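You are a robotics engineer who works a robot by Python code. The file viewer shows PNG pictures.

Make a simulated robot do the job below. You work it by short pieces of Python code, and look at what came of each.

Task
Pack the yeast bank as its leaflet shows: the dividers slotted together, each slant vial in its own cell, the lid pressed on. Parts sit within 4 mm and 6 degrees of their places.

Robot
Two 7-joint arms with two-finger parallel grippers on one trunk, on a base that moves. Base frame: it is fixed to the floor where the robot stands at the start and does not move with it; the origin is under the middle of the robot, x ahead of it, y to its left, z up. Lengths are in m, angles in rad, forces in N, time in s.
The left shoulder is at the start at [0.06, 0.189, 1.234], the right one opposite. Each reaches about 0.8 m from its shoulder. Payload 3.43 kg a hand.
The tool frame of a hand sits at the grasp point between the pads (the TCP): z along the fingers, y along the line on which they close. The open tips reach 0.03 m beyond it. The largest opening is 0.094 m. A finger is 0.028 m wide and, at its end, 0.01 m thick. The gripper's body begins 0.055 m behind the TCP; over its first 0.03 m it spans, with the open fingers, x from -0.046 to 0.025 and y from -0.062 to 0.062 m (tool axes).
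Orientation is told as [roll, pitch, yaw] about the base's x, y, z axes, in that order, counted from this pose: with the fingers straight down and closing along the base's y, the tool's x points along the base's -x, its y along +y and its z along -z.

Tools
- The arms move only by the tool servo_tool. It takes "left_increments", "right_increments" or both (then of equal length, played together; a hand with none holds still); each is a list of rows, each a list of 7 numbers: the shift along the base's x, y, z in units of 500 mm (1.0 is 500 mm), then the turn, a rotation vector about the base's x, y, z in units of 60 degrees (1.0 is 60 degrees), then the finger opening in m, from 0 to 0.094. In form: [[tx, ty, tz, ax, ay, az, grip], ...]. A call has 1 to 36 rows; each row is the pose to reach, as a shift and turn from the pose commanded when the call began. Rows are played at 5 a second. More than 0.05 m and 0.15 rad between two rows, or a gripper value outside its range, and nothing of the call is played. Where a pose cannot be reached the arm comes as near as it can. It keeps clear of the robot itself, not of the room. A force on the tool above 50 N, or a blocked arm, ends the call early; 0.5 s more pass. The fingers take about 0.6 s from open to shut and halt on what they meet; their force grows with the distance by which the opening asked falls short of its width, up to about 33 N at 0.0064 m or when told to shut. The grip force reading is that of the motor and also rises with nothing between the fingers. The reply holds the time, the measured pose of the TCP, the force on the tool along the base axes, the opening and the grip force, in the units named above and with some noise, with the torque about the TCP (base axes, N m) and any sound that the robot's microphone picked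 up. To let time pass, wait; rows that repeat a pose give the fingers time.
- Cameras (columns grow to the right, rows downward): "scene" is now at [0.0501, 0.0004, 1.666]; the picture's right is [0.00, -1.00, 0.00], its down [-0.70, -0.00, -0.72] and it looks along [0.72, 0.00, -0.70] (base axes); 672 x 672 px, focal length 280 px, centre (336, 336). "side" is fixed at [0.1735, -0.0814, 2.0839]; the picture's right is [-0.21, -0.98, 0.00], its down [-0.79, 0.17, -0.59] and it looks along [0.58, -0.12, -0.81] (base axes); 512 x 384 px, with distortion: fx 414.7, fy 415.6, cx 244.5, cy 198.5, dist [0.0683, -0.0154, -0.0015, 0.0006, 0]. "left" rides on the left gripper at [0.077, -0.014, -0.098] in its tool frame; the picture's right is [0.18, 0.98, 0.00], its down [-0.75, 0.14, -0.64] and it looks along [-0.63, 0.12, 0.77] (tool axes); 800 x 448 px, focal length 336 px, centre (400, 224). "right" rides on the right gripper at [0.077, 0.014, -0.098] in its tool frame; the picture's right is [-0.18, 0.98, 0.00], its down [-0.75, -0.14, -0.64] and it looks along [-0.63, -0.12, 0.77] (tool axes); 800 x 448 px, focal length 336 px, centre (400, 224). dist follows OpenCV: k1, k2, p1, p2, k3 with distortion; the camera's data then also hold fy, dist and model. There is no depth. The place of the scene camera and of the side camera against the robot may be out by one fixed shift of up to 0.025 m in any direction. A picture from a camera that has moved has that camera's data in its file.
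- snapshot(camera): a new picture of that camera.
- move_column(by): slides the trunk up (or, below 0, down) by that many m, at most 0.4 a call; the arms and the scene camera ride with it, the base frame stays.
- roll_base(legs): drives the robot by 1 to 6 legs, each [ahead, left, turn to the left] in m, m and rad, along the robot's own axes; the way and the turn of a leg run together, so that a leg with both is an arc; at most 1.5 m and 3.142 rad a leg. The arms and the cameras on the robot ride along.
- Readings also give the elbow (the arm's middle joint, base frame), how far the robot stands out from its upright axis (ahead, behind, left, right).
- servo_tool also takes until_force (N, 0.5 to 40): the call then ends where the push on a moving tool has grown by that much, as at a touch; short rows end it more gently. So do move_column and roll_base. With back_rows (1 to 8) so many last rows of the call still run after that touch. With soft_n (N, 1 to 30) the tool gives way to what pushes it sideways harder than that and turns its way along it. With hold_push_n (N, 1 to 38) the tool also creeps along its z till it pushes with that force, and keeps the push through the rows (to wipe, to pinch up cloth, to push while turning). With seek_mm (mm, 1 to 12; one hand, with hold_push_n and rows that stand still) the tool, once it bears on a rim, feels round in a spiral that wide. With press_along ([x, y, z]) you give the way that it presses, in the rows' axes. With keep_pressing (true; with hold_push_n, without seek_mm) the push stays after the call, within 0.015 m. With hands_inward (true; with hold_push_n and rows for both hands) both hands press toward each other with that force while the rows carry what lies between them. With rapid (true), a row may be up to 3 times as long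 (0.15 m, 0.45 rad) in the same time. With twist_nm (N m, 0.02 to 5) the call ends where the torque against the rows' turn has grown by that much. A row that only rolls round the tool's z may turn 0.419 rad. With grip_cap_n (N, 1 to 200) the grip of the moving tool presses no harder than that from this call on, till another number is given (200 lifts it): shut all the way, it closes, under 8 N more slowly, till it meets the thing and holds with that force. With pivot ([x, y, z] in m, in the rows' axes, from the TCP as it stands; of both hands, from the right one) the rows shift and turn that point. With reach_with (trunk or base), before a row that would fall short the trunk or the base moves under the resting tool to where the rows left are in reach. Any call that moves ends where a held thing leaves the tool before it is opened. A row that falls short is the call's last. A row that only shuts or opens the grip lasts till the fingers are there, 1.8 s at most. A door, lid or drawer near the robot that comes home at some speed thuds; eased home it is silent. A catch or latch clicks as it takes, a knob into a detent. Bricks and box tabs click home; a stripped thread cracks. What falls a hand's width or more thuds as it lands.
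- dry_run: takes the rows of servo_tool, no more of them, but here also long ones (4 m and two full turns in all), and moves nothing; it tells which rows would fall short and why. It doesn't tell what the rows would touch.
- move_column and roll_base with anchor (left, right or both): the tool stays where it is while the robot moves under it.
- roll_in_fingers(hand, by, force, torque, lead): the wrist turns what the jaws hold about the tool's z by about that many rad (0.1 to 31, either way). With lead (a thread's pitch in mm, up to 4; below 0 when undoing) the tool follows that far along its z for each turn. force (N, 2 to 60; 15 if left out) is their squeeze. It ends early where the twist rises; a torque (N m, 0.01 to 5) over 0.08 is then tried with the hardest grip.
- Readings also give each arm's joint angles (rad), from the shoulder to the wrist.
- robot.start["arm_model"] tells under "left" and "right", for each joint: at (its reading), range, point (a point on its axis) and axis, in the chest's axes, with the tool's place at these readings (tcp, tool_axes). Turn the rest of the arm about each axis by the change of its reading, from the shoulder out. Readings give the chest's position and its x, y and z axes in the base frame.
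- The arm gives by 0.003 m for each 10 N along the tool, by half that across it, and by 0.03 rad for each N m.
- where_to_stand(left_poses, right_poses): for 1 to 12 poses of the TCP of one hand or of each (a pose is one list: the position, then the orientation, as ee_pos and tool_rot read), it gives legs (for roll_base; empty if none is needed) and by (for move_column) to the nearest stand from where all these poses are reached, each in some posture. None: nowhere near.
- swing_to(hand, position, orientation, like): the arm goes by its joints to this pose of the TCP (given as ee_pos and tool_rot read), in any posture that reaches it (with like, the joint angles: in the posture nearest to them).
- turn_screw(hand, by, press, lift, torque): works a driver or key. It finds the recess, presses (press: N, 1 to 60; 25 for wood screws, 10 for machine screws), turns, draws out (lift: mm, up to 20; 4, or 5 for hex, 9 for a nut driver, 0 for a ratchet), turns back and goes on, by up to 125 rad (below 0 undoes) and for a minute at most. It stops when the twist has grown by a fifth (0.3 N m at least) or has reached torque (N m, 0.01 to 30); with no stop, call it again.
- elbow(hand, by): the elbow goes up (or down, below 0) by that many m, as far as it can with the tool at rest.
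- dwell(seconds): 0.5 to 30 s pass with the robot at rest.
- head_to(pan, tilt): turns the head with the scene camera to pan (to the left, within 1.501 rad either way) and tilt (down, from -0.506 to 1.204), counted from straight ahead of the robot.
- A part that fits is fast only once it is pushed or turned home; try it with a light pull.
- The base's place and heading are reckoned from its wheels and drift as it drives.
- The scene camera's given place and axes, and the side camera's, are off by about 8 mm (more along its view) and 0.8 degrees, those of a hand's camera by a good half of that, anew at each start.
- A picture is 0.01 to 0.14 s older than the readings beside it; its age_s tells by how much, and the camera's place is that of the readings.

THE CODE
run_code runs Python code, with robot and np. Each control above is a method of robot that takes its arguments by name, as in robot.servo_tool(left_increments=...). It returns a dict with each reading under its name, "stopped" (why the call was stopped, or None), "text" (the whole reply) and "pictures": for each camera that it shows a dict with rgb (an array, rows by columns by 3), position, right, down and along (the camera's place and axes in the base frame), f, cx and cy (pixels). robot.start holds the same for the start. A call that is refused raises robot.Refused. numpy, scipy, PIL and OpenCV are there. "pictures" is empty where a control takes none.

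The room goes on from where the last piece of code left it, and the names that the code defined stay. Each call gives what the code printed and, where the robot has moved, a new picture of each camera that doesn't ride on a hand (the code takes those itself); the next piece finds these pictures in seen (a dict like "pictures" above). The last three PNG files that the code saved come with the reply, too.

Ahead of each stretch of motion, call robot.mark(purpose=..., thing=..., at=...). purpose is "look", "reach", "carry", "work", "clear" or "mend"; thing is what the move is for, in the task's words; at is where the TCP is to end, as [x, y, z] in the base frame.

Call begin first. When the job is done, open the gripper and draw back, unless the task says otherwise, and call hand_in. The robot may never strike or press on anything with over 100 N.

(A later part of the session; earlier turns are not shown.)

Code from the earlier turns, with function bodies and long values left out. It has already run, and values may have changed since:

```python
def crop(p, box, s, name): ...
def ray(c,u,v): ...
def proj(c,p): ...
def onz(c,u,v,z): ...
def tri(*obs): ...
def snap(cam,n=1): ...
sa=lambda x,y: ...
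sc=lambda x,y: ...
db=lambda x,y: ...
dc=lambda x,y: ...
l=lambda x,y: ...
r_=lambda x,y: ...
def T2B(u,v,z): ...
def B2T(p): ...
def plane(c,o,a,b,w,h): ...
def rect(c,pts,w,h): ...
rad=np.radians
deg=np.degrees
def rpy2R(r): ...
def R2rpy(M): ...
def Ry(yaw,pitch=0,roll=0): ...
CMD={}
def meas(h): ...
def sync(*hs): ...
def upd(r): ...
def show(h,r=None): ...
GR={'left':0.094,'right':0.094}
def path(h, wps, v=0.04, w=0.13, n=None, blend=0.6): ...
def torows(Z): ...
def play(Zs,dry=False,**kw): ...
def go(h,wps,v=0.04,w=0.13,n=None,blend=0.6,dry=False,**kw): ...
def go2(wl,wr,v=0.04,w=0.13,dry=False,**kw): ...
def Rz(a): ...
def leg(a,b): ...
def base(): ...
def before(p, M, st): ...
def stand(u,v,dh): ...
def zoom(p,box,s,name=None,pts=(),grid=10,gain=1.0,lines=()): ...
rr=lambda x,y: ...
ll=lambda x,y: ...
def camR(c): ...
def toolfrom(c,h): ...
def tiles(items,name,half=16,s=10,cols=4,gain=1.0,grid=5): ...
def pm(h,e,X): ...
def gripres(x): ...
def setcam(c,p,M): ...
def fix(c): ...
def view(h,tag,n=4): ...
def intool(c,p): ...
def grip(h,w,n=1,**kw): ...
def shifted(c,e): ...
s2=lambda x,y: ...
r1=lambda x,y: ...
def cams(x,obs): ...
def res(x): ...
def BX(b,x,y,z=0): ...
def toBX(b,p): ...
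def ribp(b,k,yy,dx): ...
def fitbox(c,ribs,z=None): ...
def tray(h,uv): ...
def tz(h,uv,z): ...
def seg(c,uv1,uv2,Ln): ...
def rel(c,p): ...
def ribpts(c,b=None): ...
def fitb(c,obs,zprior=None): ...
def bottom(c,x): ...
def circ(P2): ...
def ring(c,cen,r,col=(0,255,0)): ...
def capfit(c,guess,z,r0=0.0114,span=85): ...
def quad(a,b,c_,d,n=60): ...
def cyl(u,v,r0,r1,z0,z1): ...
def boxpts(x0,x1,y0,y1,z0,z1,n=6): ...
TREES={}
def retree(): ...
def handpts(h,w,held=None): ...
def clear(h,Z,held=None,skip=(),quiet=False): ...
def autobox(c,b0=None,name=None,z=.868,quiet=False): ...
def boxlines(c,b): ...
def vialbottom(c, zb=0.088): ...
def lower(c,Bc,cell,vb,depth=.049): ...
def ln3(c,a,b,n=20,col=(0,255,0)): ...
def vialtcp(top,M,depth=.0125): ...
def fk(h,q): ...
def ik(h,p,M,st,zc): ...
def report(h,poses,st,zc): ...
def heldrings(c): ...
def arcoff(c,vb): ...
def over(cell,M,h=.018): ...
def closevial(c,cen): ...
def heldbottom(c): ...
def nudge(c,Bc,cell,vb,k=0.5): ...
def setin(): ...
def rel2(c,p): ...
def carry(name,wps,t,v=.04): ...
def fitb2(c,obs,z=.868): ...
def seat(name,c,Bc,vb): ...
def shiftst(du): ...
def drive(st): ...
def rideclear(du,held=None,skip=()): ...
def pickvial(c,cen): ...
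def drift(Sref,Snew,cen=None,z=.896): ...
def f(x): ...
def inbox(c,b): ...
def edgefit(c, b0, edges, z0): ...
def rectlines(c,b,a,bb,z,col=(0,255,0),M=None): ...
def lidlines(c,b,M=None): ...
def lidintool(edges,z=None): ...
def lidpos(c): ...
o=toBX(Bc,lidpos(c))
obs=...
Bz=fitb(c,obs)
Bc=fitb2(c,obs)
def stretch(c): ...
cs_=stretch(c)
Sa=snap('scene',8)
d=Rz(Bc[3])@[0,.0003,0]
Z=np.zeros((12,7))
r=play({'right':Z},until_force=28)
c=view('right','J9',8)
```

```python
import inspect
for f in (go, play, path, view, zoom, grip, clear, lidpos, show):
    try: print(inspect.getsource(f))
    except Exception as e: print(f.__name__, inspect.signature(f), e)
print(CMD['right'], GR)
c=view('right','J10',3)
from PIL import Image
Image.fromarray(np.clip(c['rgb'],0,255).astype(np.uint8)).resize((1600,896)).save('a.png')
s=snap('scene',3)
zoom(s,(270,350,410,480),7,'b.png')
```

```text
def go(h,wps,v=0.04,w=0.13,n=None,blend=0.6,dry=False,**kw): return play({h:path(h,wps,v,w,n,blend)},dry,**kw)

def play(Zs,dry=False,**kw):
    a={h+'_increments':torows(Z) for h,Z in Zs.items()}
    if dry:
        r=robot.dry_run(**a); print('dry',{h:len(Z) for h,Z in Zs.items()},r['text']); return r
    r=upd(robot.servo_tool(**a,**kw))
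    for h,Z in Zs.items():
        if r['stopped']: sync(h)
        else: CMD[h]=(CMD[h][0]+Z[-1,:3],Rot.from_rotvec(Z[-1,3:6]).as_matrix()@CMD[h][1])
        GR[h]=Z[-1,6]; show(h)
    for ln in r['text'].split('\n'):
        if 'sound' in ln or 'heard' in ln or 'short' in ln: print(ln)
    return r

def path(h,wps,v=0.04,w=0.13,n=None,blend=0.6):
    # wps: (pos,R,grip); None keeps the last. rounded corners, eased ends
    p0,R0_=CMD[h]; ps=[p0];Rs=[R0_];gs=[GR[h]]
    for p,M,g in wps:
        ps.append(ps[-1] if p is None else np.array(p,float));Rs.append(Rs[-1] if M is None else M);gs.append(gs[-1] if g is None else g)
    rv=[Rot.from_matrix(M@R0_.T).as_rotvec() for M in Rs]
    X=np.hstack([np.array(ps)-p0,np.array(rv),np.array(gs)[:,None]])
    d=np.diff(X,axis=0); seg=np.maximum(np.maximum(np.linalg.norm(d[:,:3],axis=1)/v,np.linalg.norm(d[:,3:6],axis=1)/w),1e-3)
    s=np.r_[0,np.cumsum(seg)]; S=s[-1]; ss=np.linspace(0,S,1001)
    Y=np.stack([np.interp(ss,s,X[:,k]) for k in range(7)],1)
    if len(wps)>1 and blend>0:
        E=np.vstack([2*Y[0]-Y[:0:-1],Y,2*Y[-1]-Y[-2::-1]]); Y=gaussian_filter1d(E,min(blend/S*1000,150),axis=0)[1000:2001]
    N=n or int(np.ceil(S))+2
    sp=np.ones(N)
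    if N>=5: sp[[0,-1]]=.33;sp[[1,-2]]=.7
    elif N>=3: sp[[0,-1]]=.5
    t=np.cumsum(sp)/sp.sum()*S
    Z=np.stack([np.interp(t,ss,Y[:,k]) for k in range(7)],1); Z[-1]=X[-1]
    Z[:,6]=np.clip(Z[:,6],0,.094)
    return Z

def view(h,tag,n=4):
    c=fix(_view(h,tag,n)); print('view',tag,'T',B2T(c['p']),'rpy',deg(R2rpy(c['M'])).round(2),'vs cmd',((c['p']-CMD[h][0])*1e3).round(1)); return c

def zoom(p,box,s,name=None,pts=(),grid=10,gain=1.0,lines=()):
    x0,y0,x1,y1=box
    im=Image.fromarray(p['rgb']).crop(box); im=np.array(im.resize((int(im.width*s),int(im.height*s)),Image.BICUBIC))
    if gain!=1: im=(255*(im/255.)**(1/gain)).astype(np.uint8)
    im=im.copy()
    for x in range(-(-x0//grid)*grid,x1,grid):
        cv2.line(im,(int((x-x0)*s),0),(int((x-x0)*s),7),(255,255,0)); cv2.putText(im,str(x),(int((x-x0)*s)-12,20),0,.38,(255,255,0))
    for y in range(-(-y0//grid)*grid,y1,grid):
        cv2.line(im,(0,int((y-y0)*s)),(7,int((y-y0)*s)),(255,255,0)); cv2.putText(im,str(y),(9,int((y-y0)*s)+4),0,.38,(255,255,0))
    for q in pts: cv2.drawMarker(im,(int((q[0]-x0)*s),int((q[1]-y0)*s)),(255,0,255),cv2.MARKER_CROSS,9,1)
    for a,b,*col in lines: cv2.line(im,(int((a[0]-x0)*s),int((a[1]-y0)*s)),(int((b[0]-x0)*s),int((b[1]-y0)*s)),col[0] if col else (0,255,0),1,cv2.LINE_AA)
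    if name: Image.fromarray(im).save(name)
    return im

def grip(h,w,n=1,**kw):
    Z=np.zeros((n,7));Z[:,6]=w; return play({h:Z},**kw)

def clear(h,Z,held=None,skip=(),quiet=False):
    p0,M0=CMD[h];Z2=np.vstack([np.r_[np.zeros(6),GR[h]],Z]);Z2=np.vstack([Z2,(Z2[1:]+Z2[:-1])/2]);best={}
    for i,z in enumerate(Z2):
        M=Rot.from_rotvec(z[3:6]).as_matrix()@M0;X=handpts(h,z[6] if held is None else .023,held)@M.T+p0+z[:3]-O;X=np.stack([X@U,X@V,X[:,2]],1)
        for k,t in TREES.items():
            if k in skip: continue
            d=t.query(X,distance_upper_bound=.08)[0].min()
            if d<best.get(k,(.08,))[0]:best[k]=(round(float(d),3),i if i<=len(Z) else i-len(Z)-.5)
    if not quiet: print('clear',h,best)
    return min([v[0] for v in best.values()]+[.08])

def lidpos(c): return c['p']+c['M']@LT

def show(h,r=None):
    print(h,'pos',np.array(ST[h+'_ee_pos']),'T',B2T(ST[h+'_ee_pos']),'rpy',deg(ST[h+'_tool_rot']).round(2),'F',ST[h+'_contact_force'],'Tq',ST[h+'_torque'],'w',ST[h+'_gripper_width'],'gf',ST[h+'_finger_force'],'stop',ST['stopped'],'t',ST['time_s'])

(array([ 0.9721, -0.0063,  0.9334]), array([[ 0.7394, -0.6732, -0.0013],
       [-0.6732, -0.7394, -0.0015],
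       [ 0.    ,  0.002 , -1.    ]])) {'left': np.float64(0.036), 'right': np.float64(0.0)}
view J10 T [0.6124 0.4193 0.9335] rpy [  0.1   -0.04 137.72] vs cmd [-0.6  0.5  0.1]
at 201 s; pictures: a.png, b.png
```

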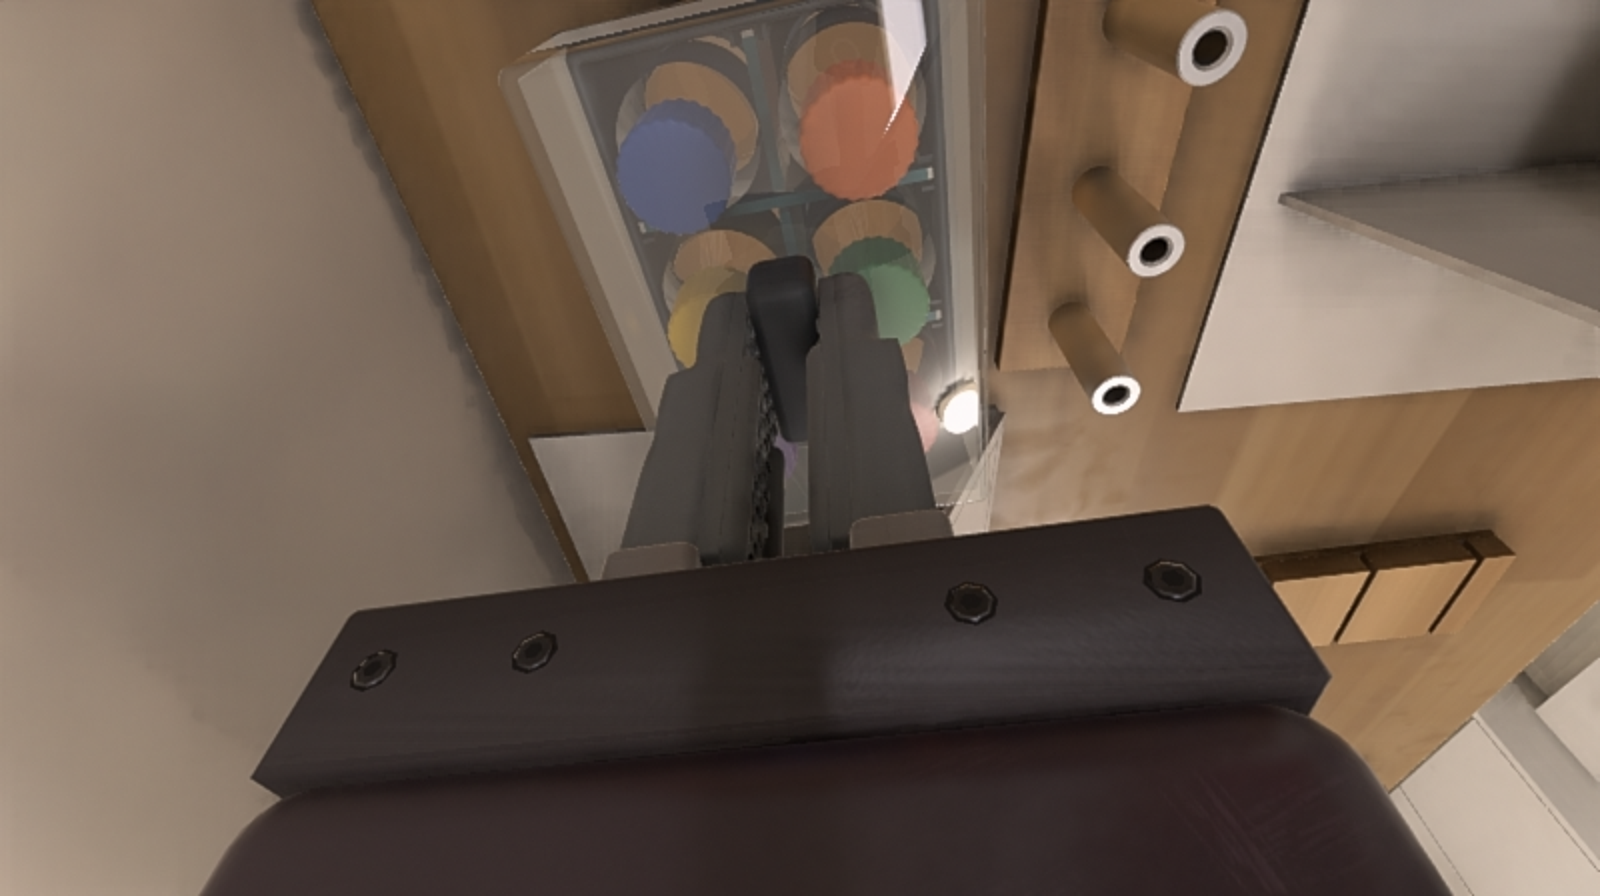

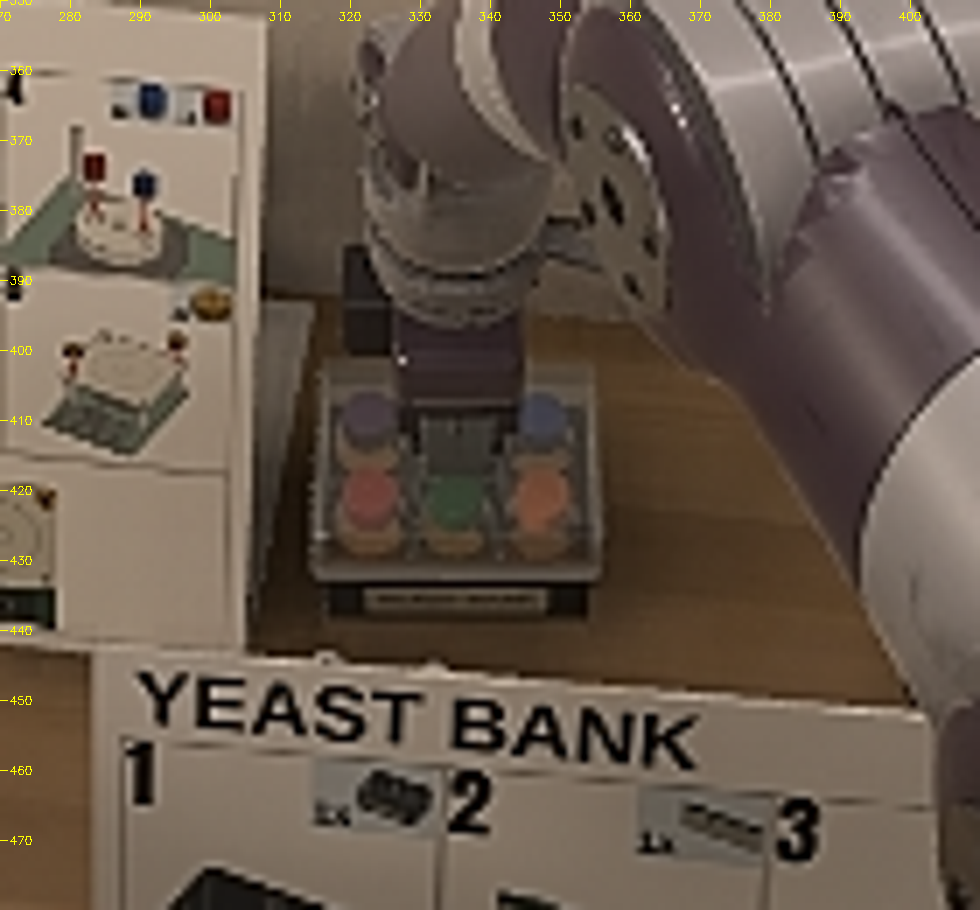

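```python
J10=c
p_home=CMD['right'][0].copy()
robot.mark(purpose="work",thing="lid (light pull to check that it holds)",at=[float(x) for x in p_home+[0,0,.004]])
Z=np.zeros((5,7)); Z[:,2]=[.0015,.003,.004,.004,.004]
r=play({'right':Z},until_force=6)
print(r['text'][:900])
J11=view('right','J11',3)
a=zoom(J10,(230,0,660,260),2.4,None,grid=50); b=zoom(J11,(230,0,660,260),2.4,None,grid=50)
Image.fromarray(np.vstack([a,b])).save('a.png')
d=np.abs(J10['rgb'].astype(float)-J11['rgb'].astype(float)).mean(2)
Image.fromarray(np.clip(d*6,0,255).astype(np.uint8)).resize((1600,896)).save('b.png')
```

```text
right pos [ 0.9716 -0.0037  0.9343] T [0.611  0.4208 0.9343] rpy [  0.11   0.   137.68] F [0.9, -0.4, -5.5] Tq [0.02, -0.01, -0.01] w 0.013 gf 32.9 stop None t 202.5
time_s: 202.5
left_ee_pos: [0.4814, 0.0601, 1.152]
left_tool_rot: [-0.001, 0.001, 1.385]
left_contact_force: [0.1, 0.0, -0.4]
left_mean force: [-0.15, -0.02, -0.15]
left_torque: [0.01, 0.0, 0.01]
left_gripper_width: 0.0353
left_finger_force: 0.0
left_joint angles: [0.944, -0.124, 0.368, 2.162, 0.0, 0.737, -0.387]
left_elbow: [0.5222, -0.1461, 1.5356]
right_ee_pos: [0.9716, -0.0037, 0.9343]
right_tool_rot: [0.002, 0.0, 2.403]
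right_contact_force: [0.9, -0.4, -5.5]
right_mean force: [0.14, -0.35, -4.79]
right_torque: [0.02, -0.01, -0.01]
right_gripper_width: 0.013
right_finger_force: 32.9
right_joint angles: [-0.396, 0.857, 0.51, 1.126, 0.002, 0.651, -1.18]
right_elbow: [0.9056, -0.1868, 1.3357]
right joints allow a turn about the tool's z of: [4.189, -1.745]
trunk travel left (down, up): [-0.805, 0.185]
robot x, y, heading: [0.6321, -0.3678, 0.828]
stands out: [0.552, 0.25, 0.455, 0.273]

view J11 T [0.6115 0.4204 0.9342] rpy [  0.13   0.   137.7 ] vs cmd [-0.4  1.9 -3.2]
at 203 s; pictures: scene, side, a.png, b.png
```

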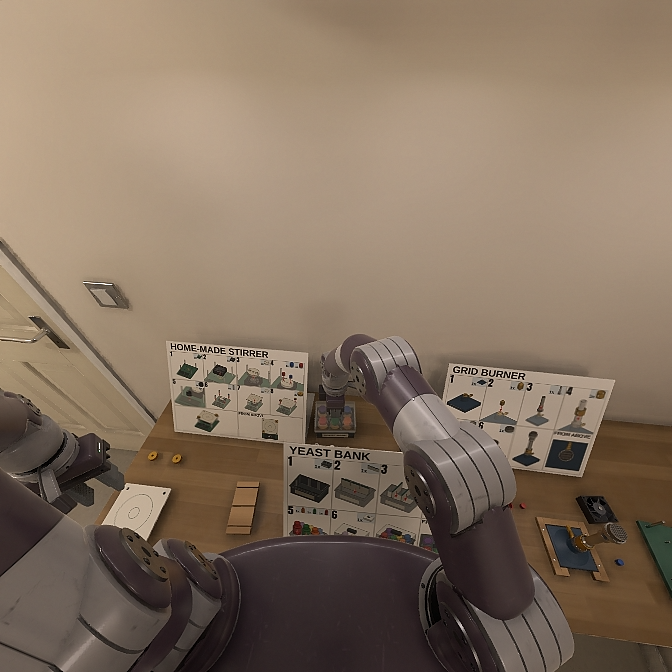

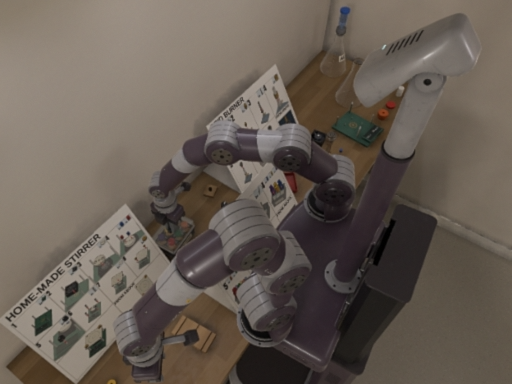

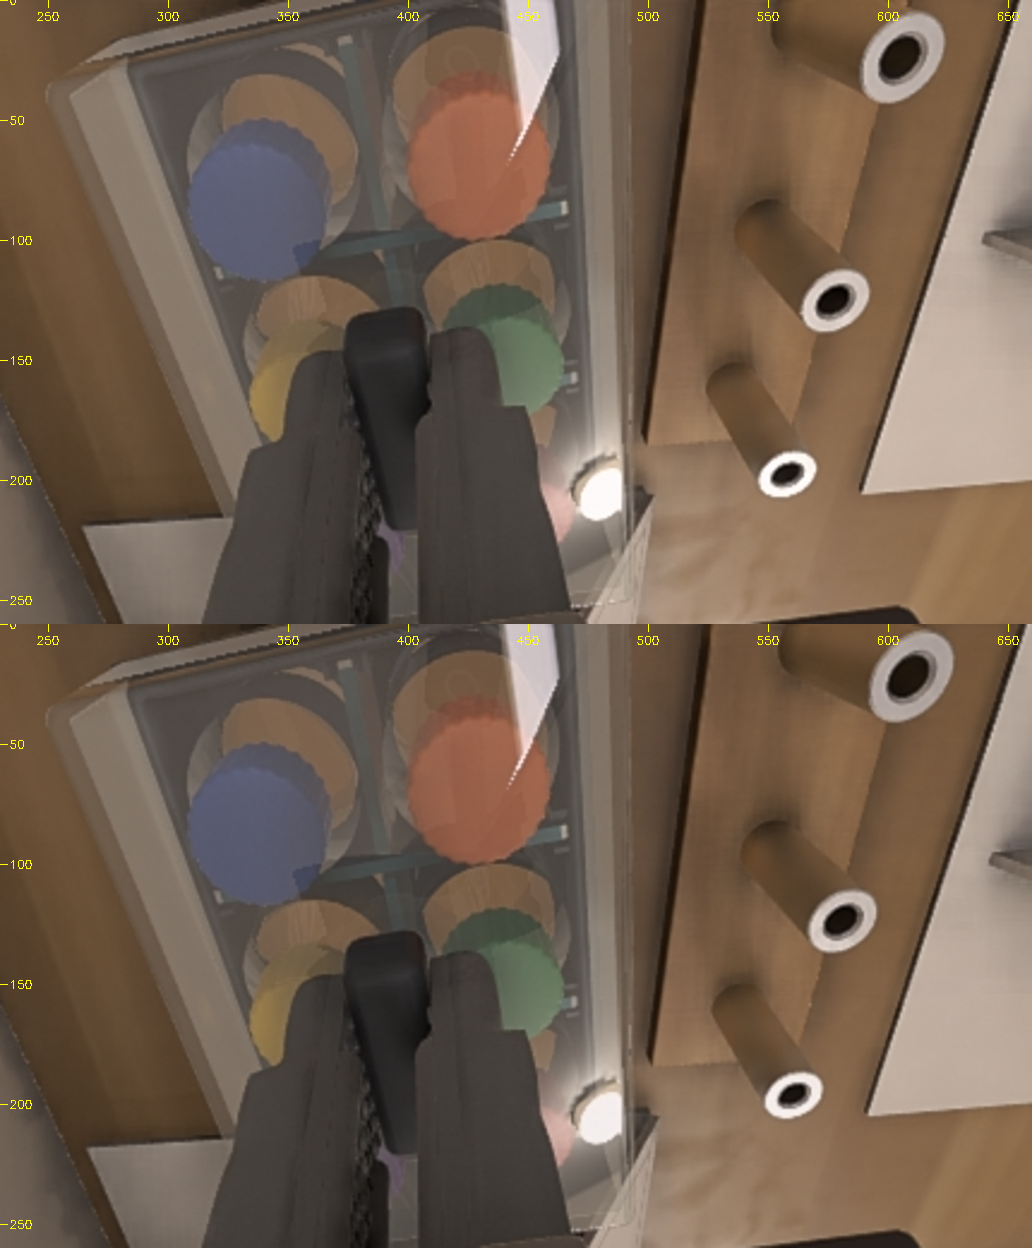

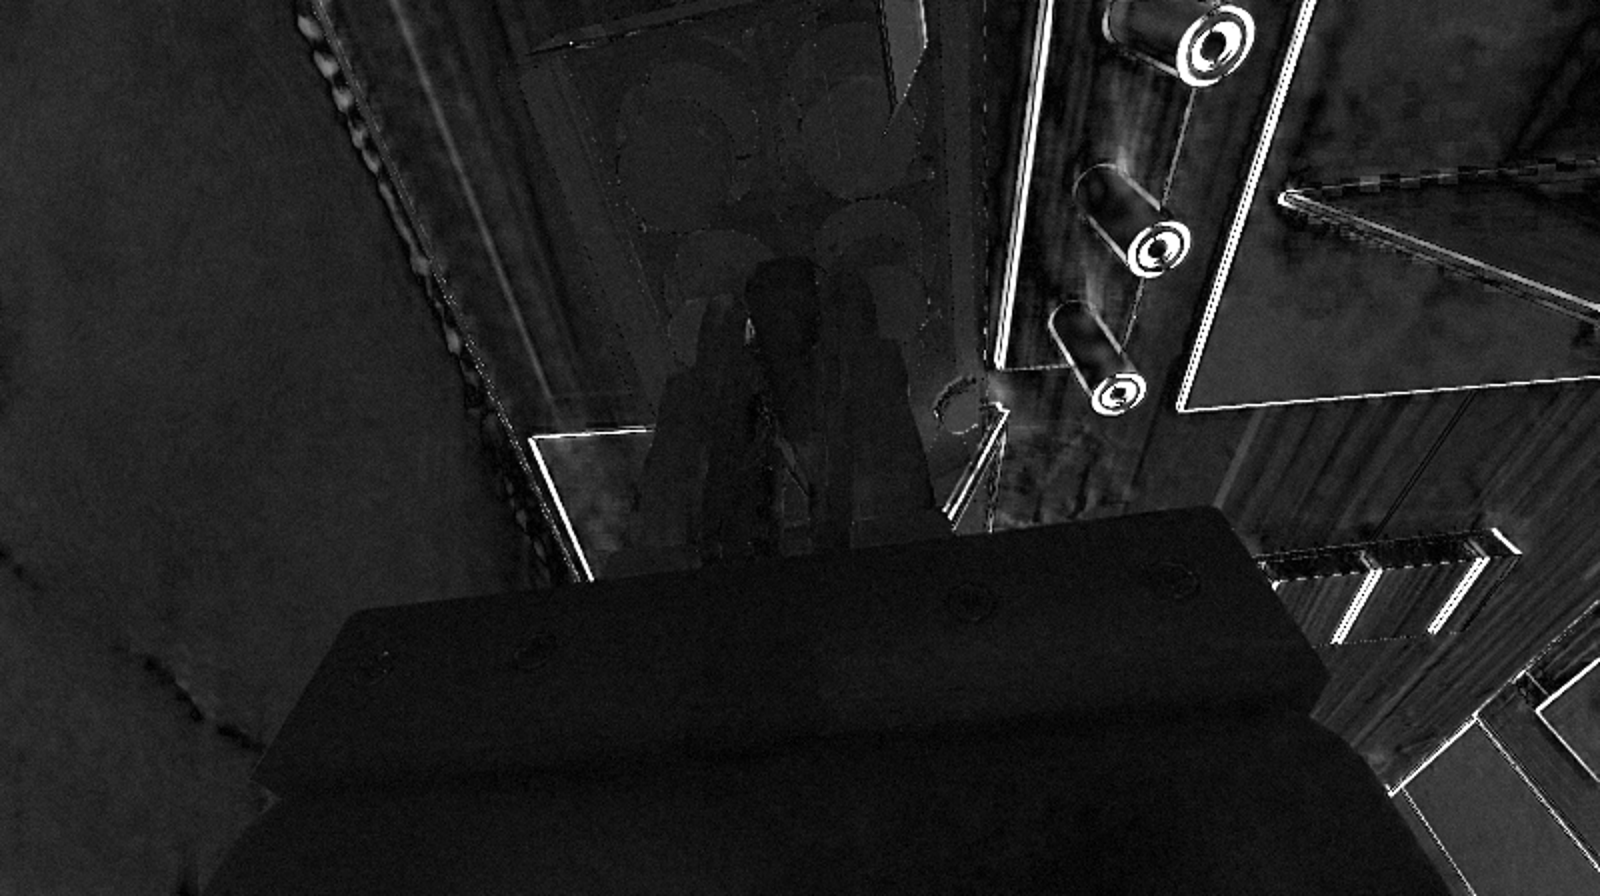

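```python
sync('right')
p=CMD['right'][0]
robot.mark(purpose="work",thing="lid (ease the pull off, box back on the table)",at=[float(p[0]),float(p[1]),0.9334])
Z=np.zeros((4,7)); Z[:,2]=[-.0015,-.003,-.0036,-.0036]
r=play({'right':Z},until_force=8)
print([l for l in r['text'].split('\n') if 'right_mean' in l])
sync('right')
M=CMD['right'][1]; p=CMD['right'][0]
g0=GR['right']; GR['right']=.035
for wps in ([(p+[0,0,.06],None,None),(T2B(.635,.41,1.06),None,None),(T2B(.66,.39,1.15),None,None)],
            [(p+[0,0,.06],None,None),(T2B(.635,.41,1.06),None,None),(T2B(.68,.38,1.16),None,None),(T2B(.78,.28,1.17),None,None)],
            [(p+[0,0,.06],None,None),(T2B(.72,.38,1.02),None,None),(T2B(.80,.36,1.04),None,None)]):
    Z=path('right',wps); clear('right',Z,skip=('inbox',)); play({'right':Z},dry=True)
GR['right']=g0
print(TREES.keys())
```

```text
right pos [ 0.9722 -0.0041  0.9333] T [0.6117 0.4209 0.9333] rpy [  0.     0.   137.68] F [-0.3, -1.5, -1.8] Tq [0.07, 0.0, 0.0] w 0.013 gf 33.4 stop None t 203.5
[]
clear right {'stirrer': (0.042, 0.5), 'spacers': (0.067, 0)}
dry {'right': 8} every row is in reach
clear right {'stirrer': (0.042, 0), 'spacers': (0.067, 0), 'yeast': (0.059, 12)}
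dry {'right': 12} every row is in reach
clear right {'stirrer': (0.042, 0), 'spacers': (0.067, 0), 'yeast': (0.071, 9)}
dry {'right': 9} every row is in reach
dict_keys(['yeast', 'strut', 'stirrer', 'burnerleaf', 'wall', 'spacers', 'burner', 'flask', 'flask2', 'posts', 'fan', 'wallR', 'inbox'])
at 204 s; pictures: scene, side
```

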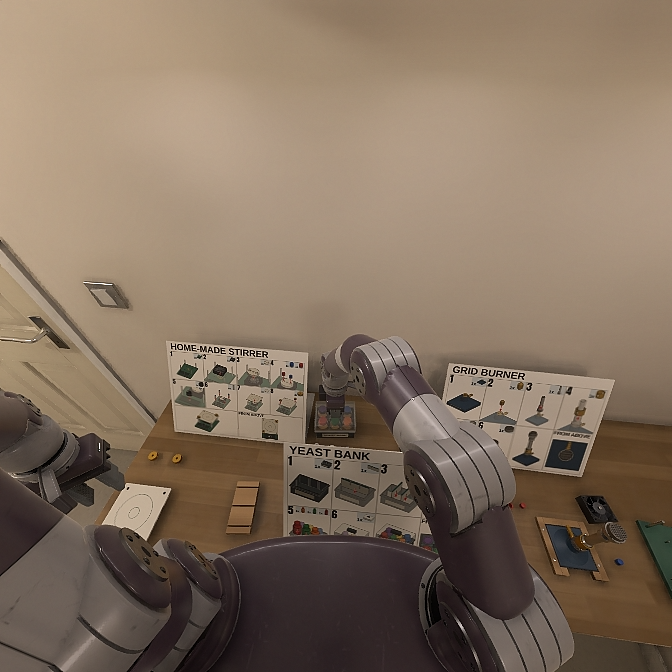

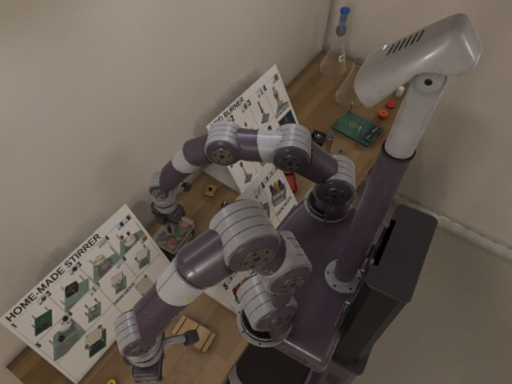

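```python
end=T2B(.73,.385,1.12)
robot.mark(purpose="clear",thing="lid",at=[float(x) for x in end])
g0=GR['right']; GR['right']=.036
Z=path('right',[(p+[0,0,.065],None,None),(end,None,None)],v=.035)
cl=clear('right',Z,skip=('inbox',))
GR['right']=g0
Z=np.vstack([np.r_[np.zeros(6),.036],Z]); print(Z[:4].round(4))
assert cl>.03
r=play({'right':Z})
K=view('right','K1',4)
Image.fromarray(K['rgb']).resize((1600,896),Image.BICUBIC).save('a.png')
q=np.array(proj(K,T2B(.612,.42,.87))).ravel(); print(q)
x,y=int(q[0]),int(q[1])
zoom(K,(max(x-90,0),max(y-90,0),x+90,y+80),6,'b.png',gain=1.3)
s=snap('scene',4); zoom(s,(290,380,385,460),11,'c.png',gain=1.3)
```

```text
clear right {'stirrer': (0.042, 0.5), 'spacers': (0.066, 0)}
[[ 0.      0.      0.      0.      0.      0.      0.036 ]
 [ 0.     -0.      0.0111  0.      0.      0.      0.036 ]
 [ 0.0002 -0.0005  0.0346  0.      0.      0.      0.036 ]
 [ 0.0033 -0.0066  0.0655  0.      0.      0.      0.036 ]]
right pos [ 1.0263 -0.1163  1.119 ] T [0.7305 0.3835 1.119 ] rpy [ -0.06  -0.11 137.68] F [0.7, -1.2, -0.3] Tq [0.02, -0.02, -0.01] w 0.0361 gf 0.0 stop None t 206.2
view K1 T [0.731  0.3837 1.1191] rpy [ -0.03  -0.07 137.7 ] vs cmd [-0.3 -1.6 -0.9]
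[379.8642 163.6647]
at 206 s; pictures: scene, side, a.png, b.png, c.png
```

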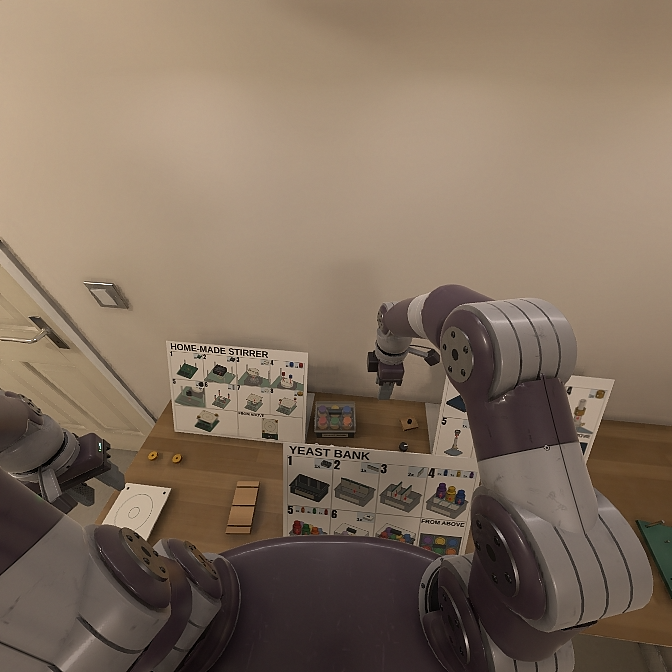

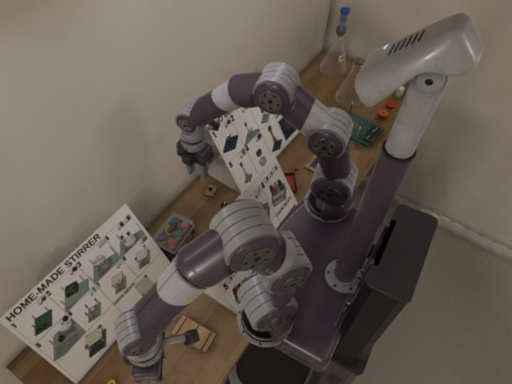

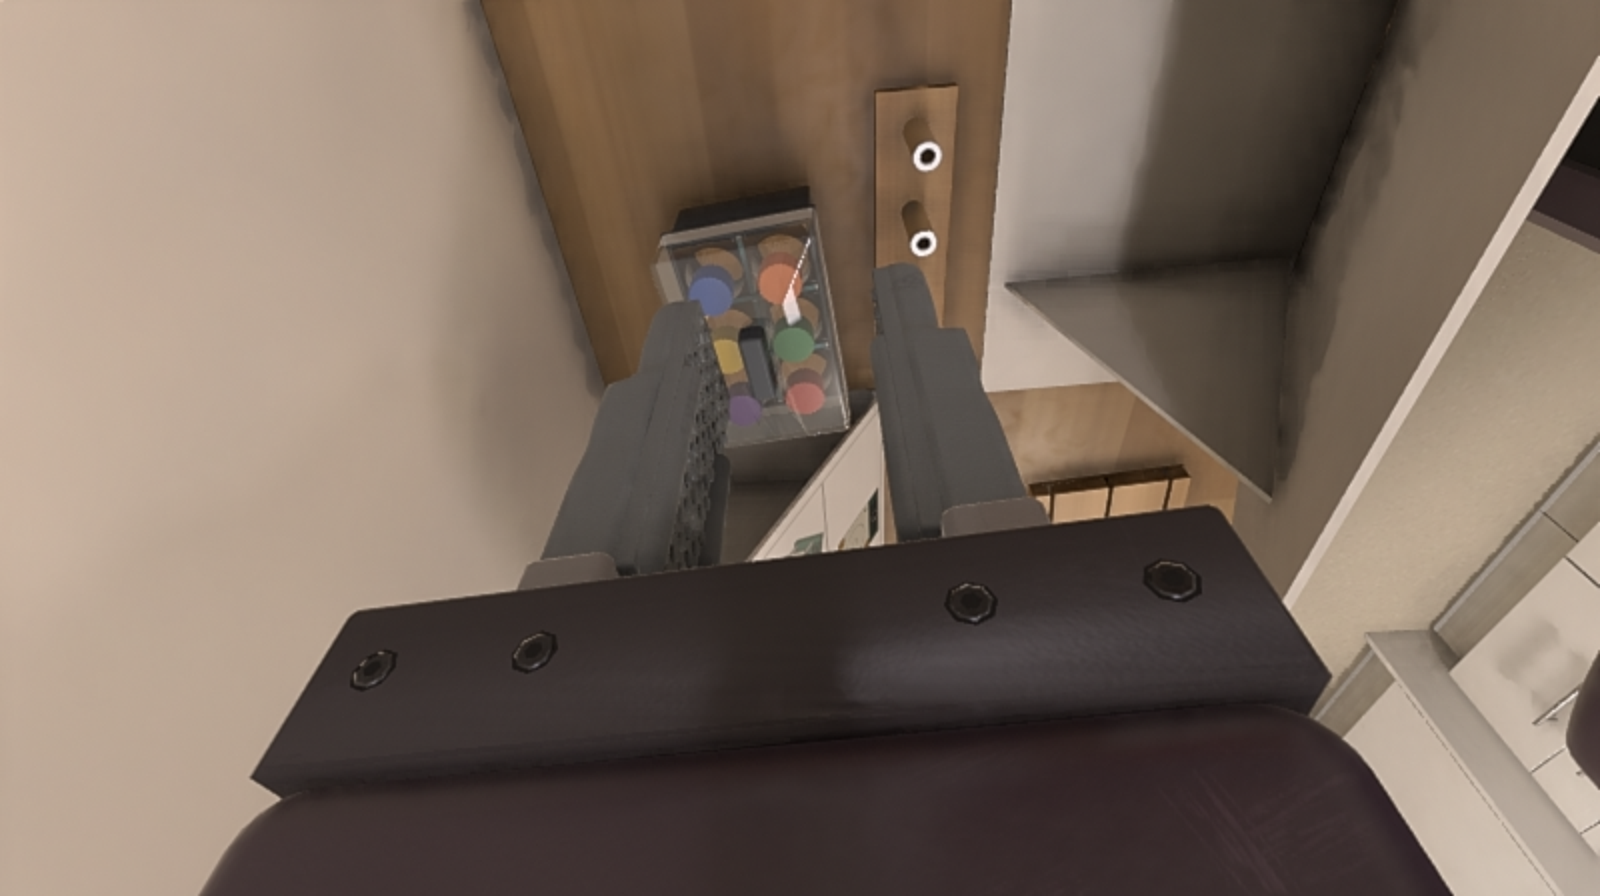

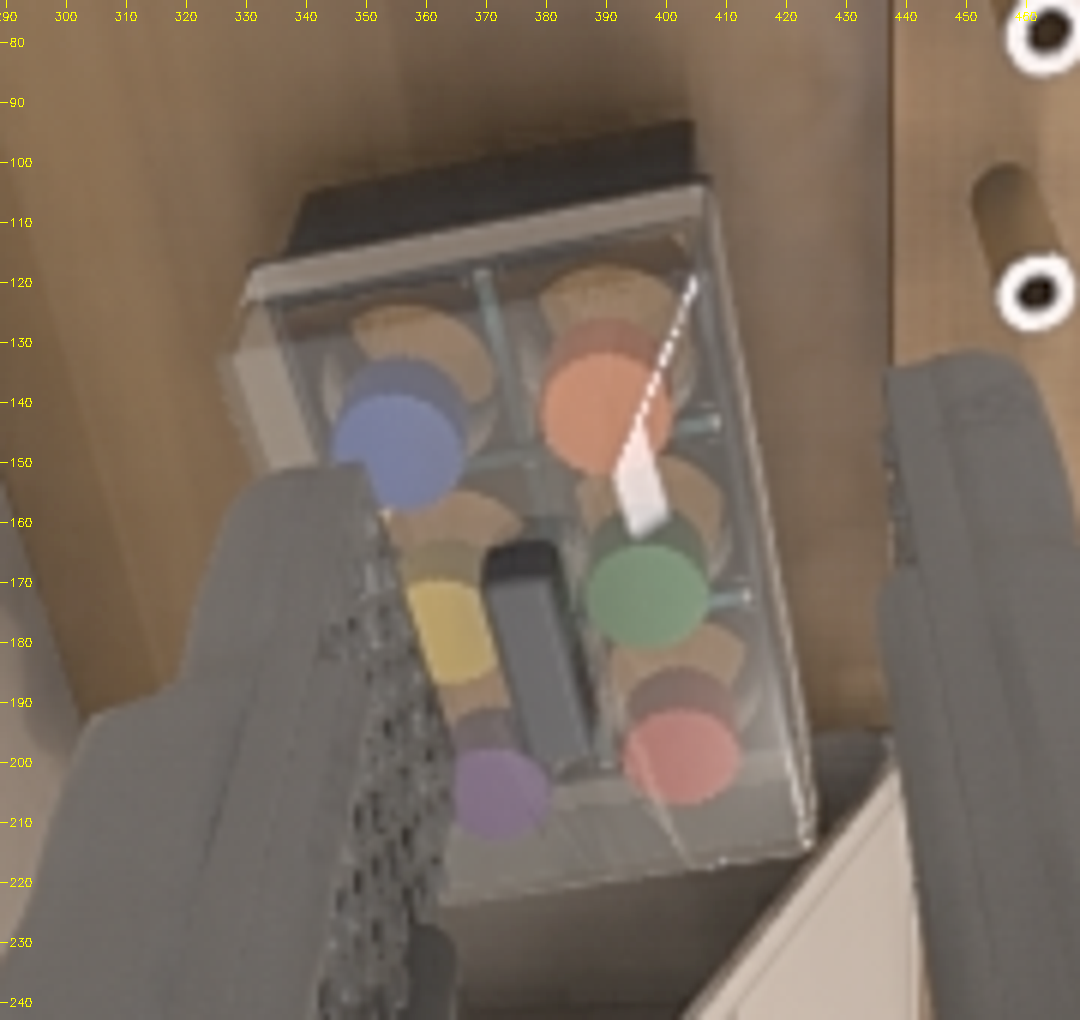

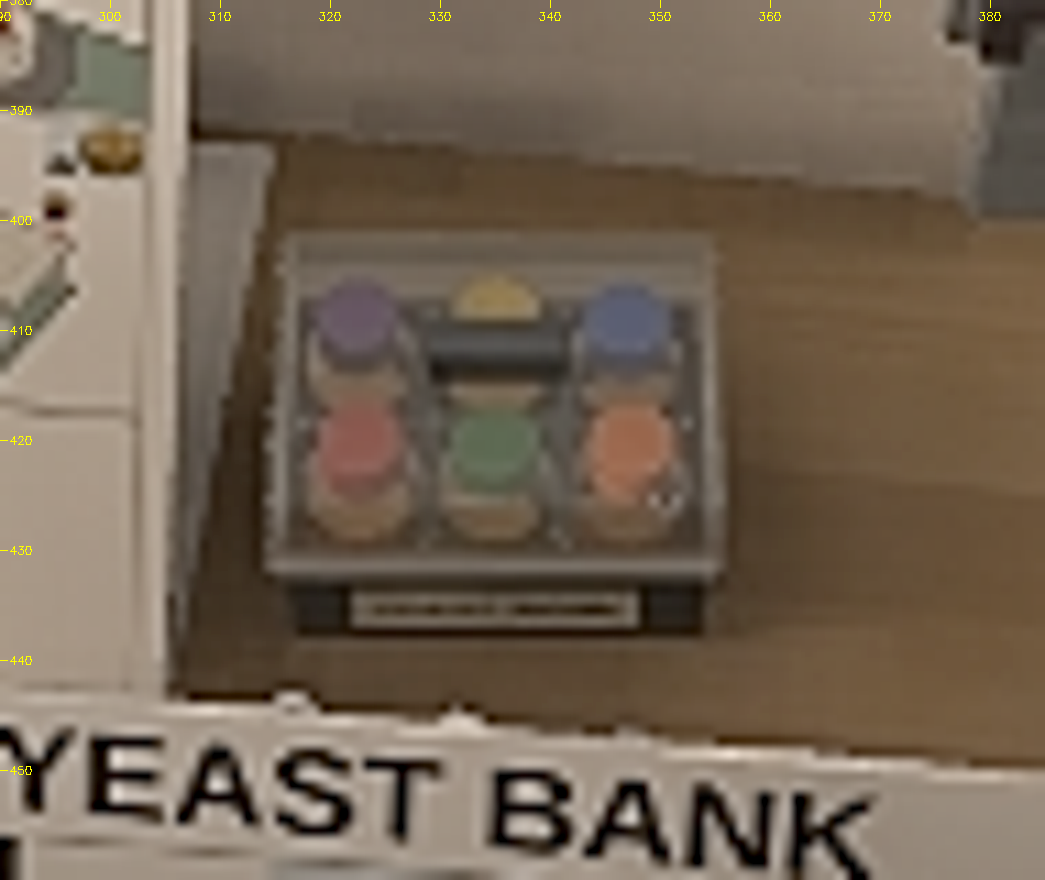

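Request:
hand_in()

```text
Handed in.
```

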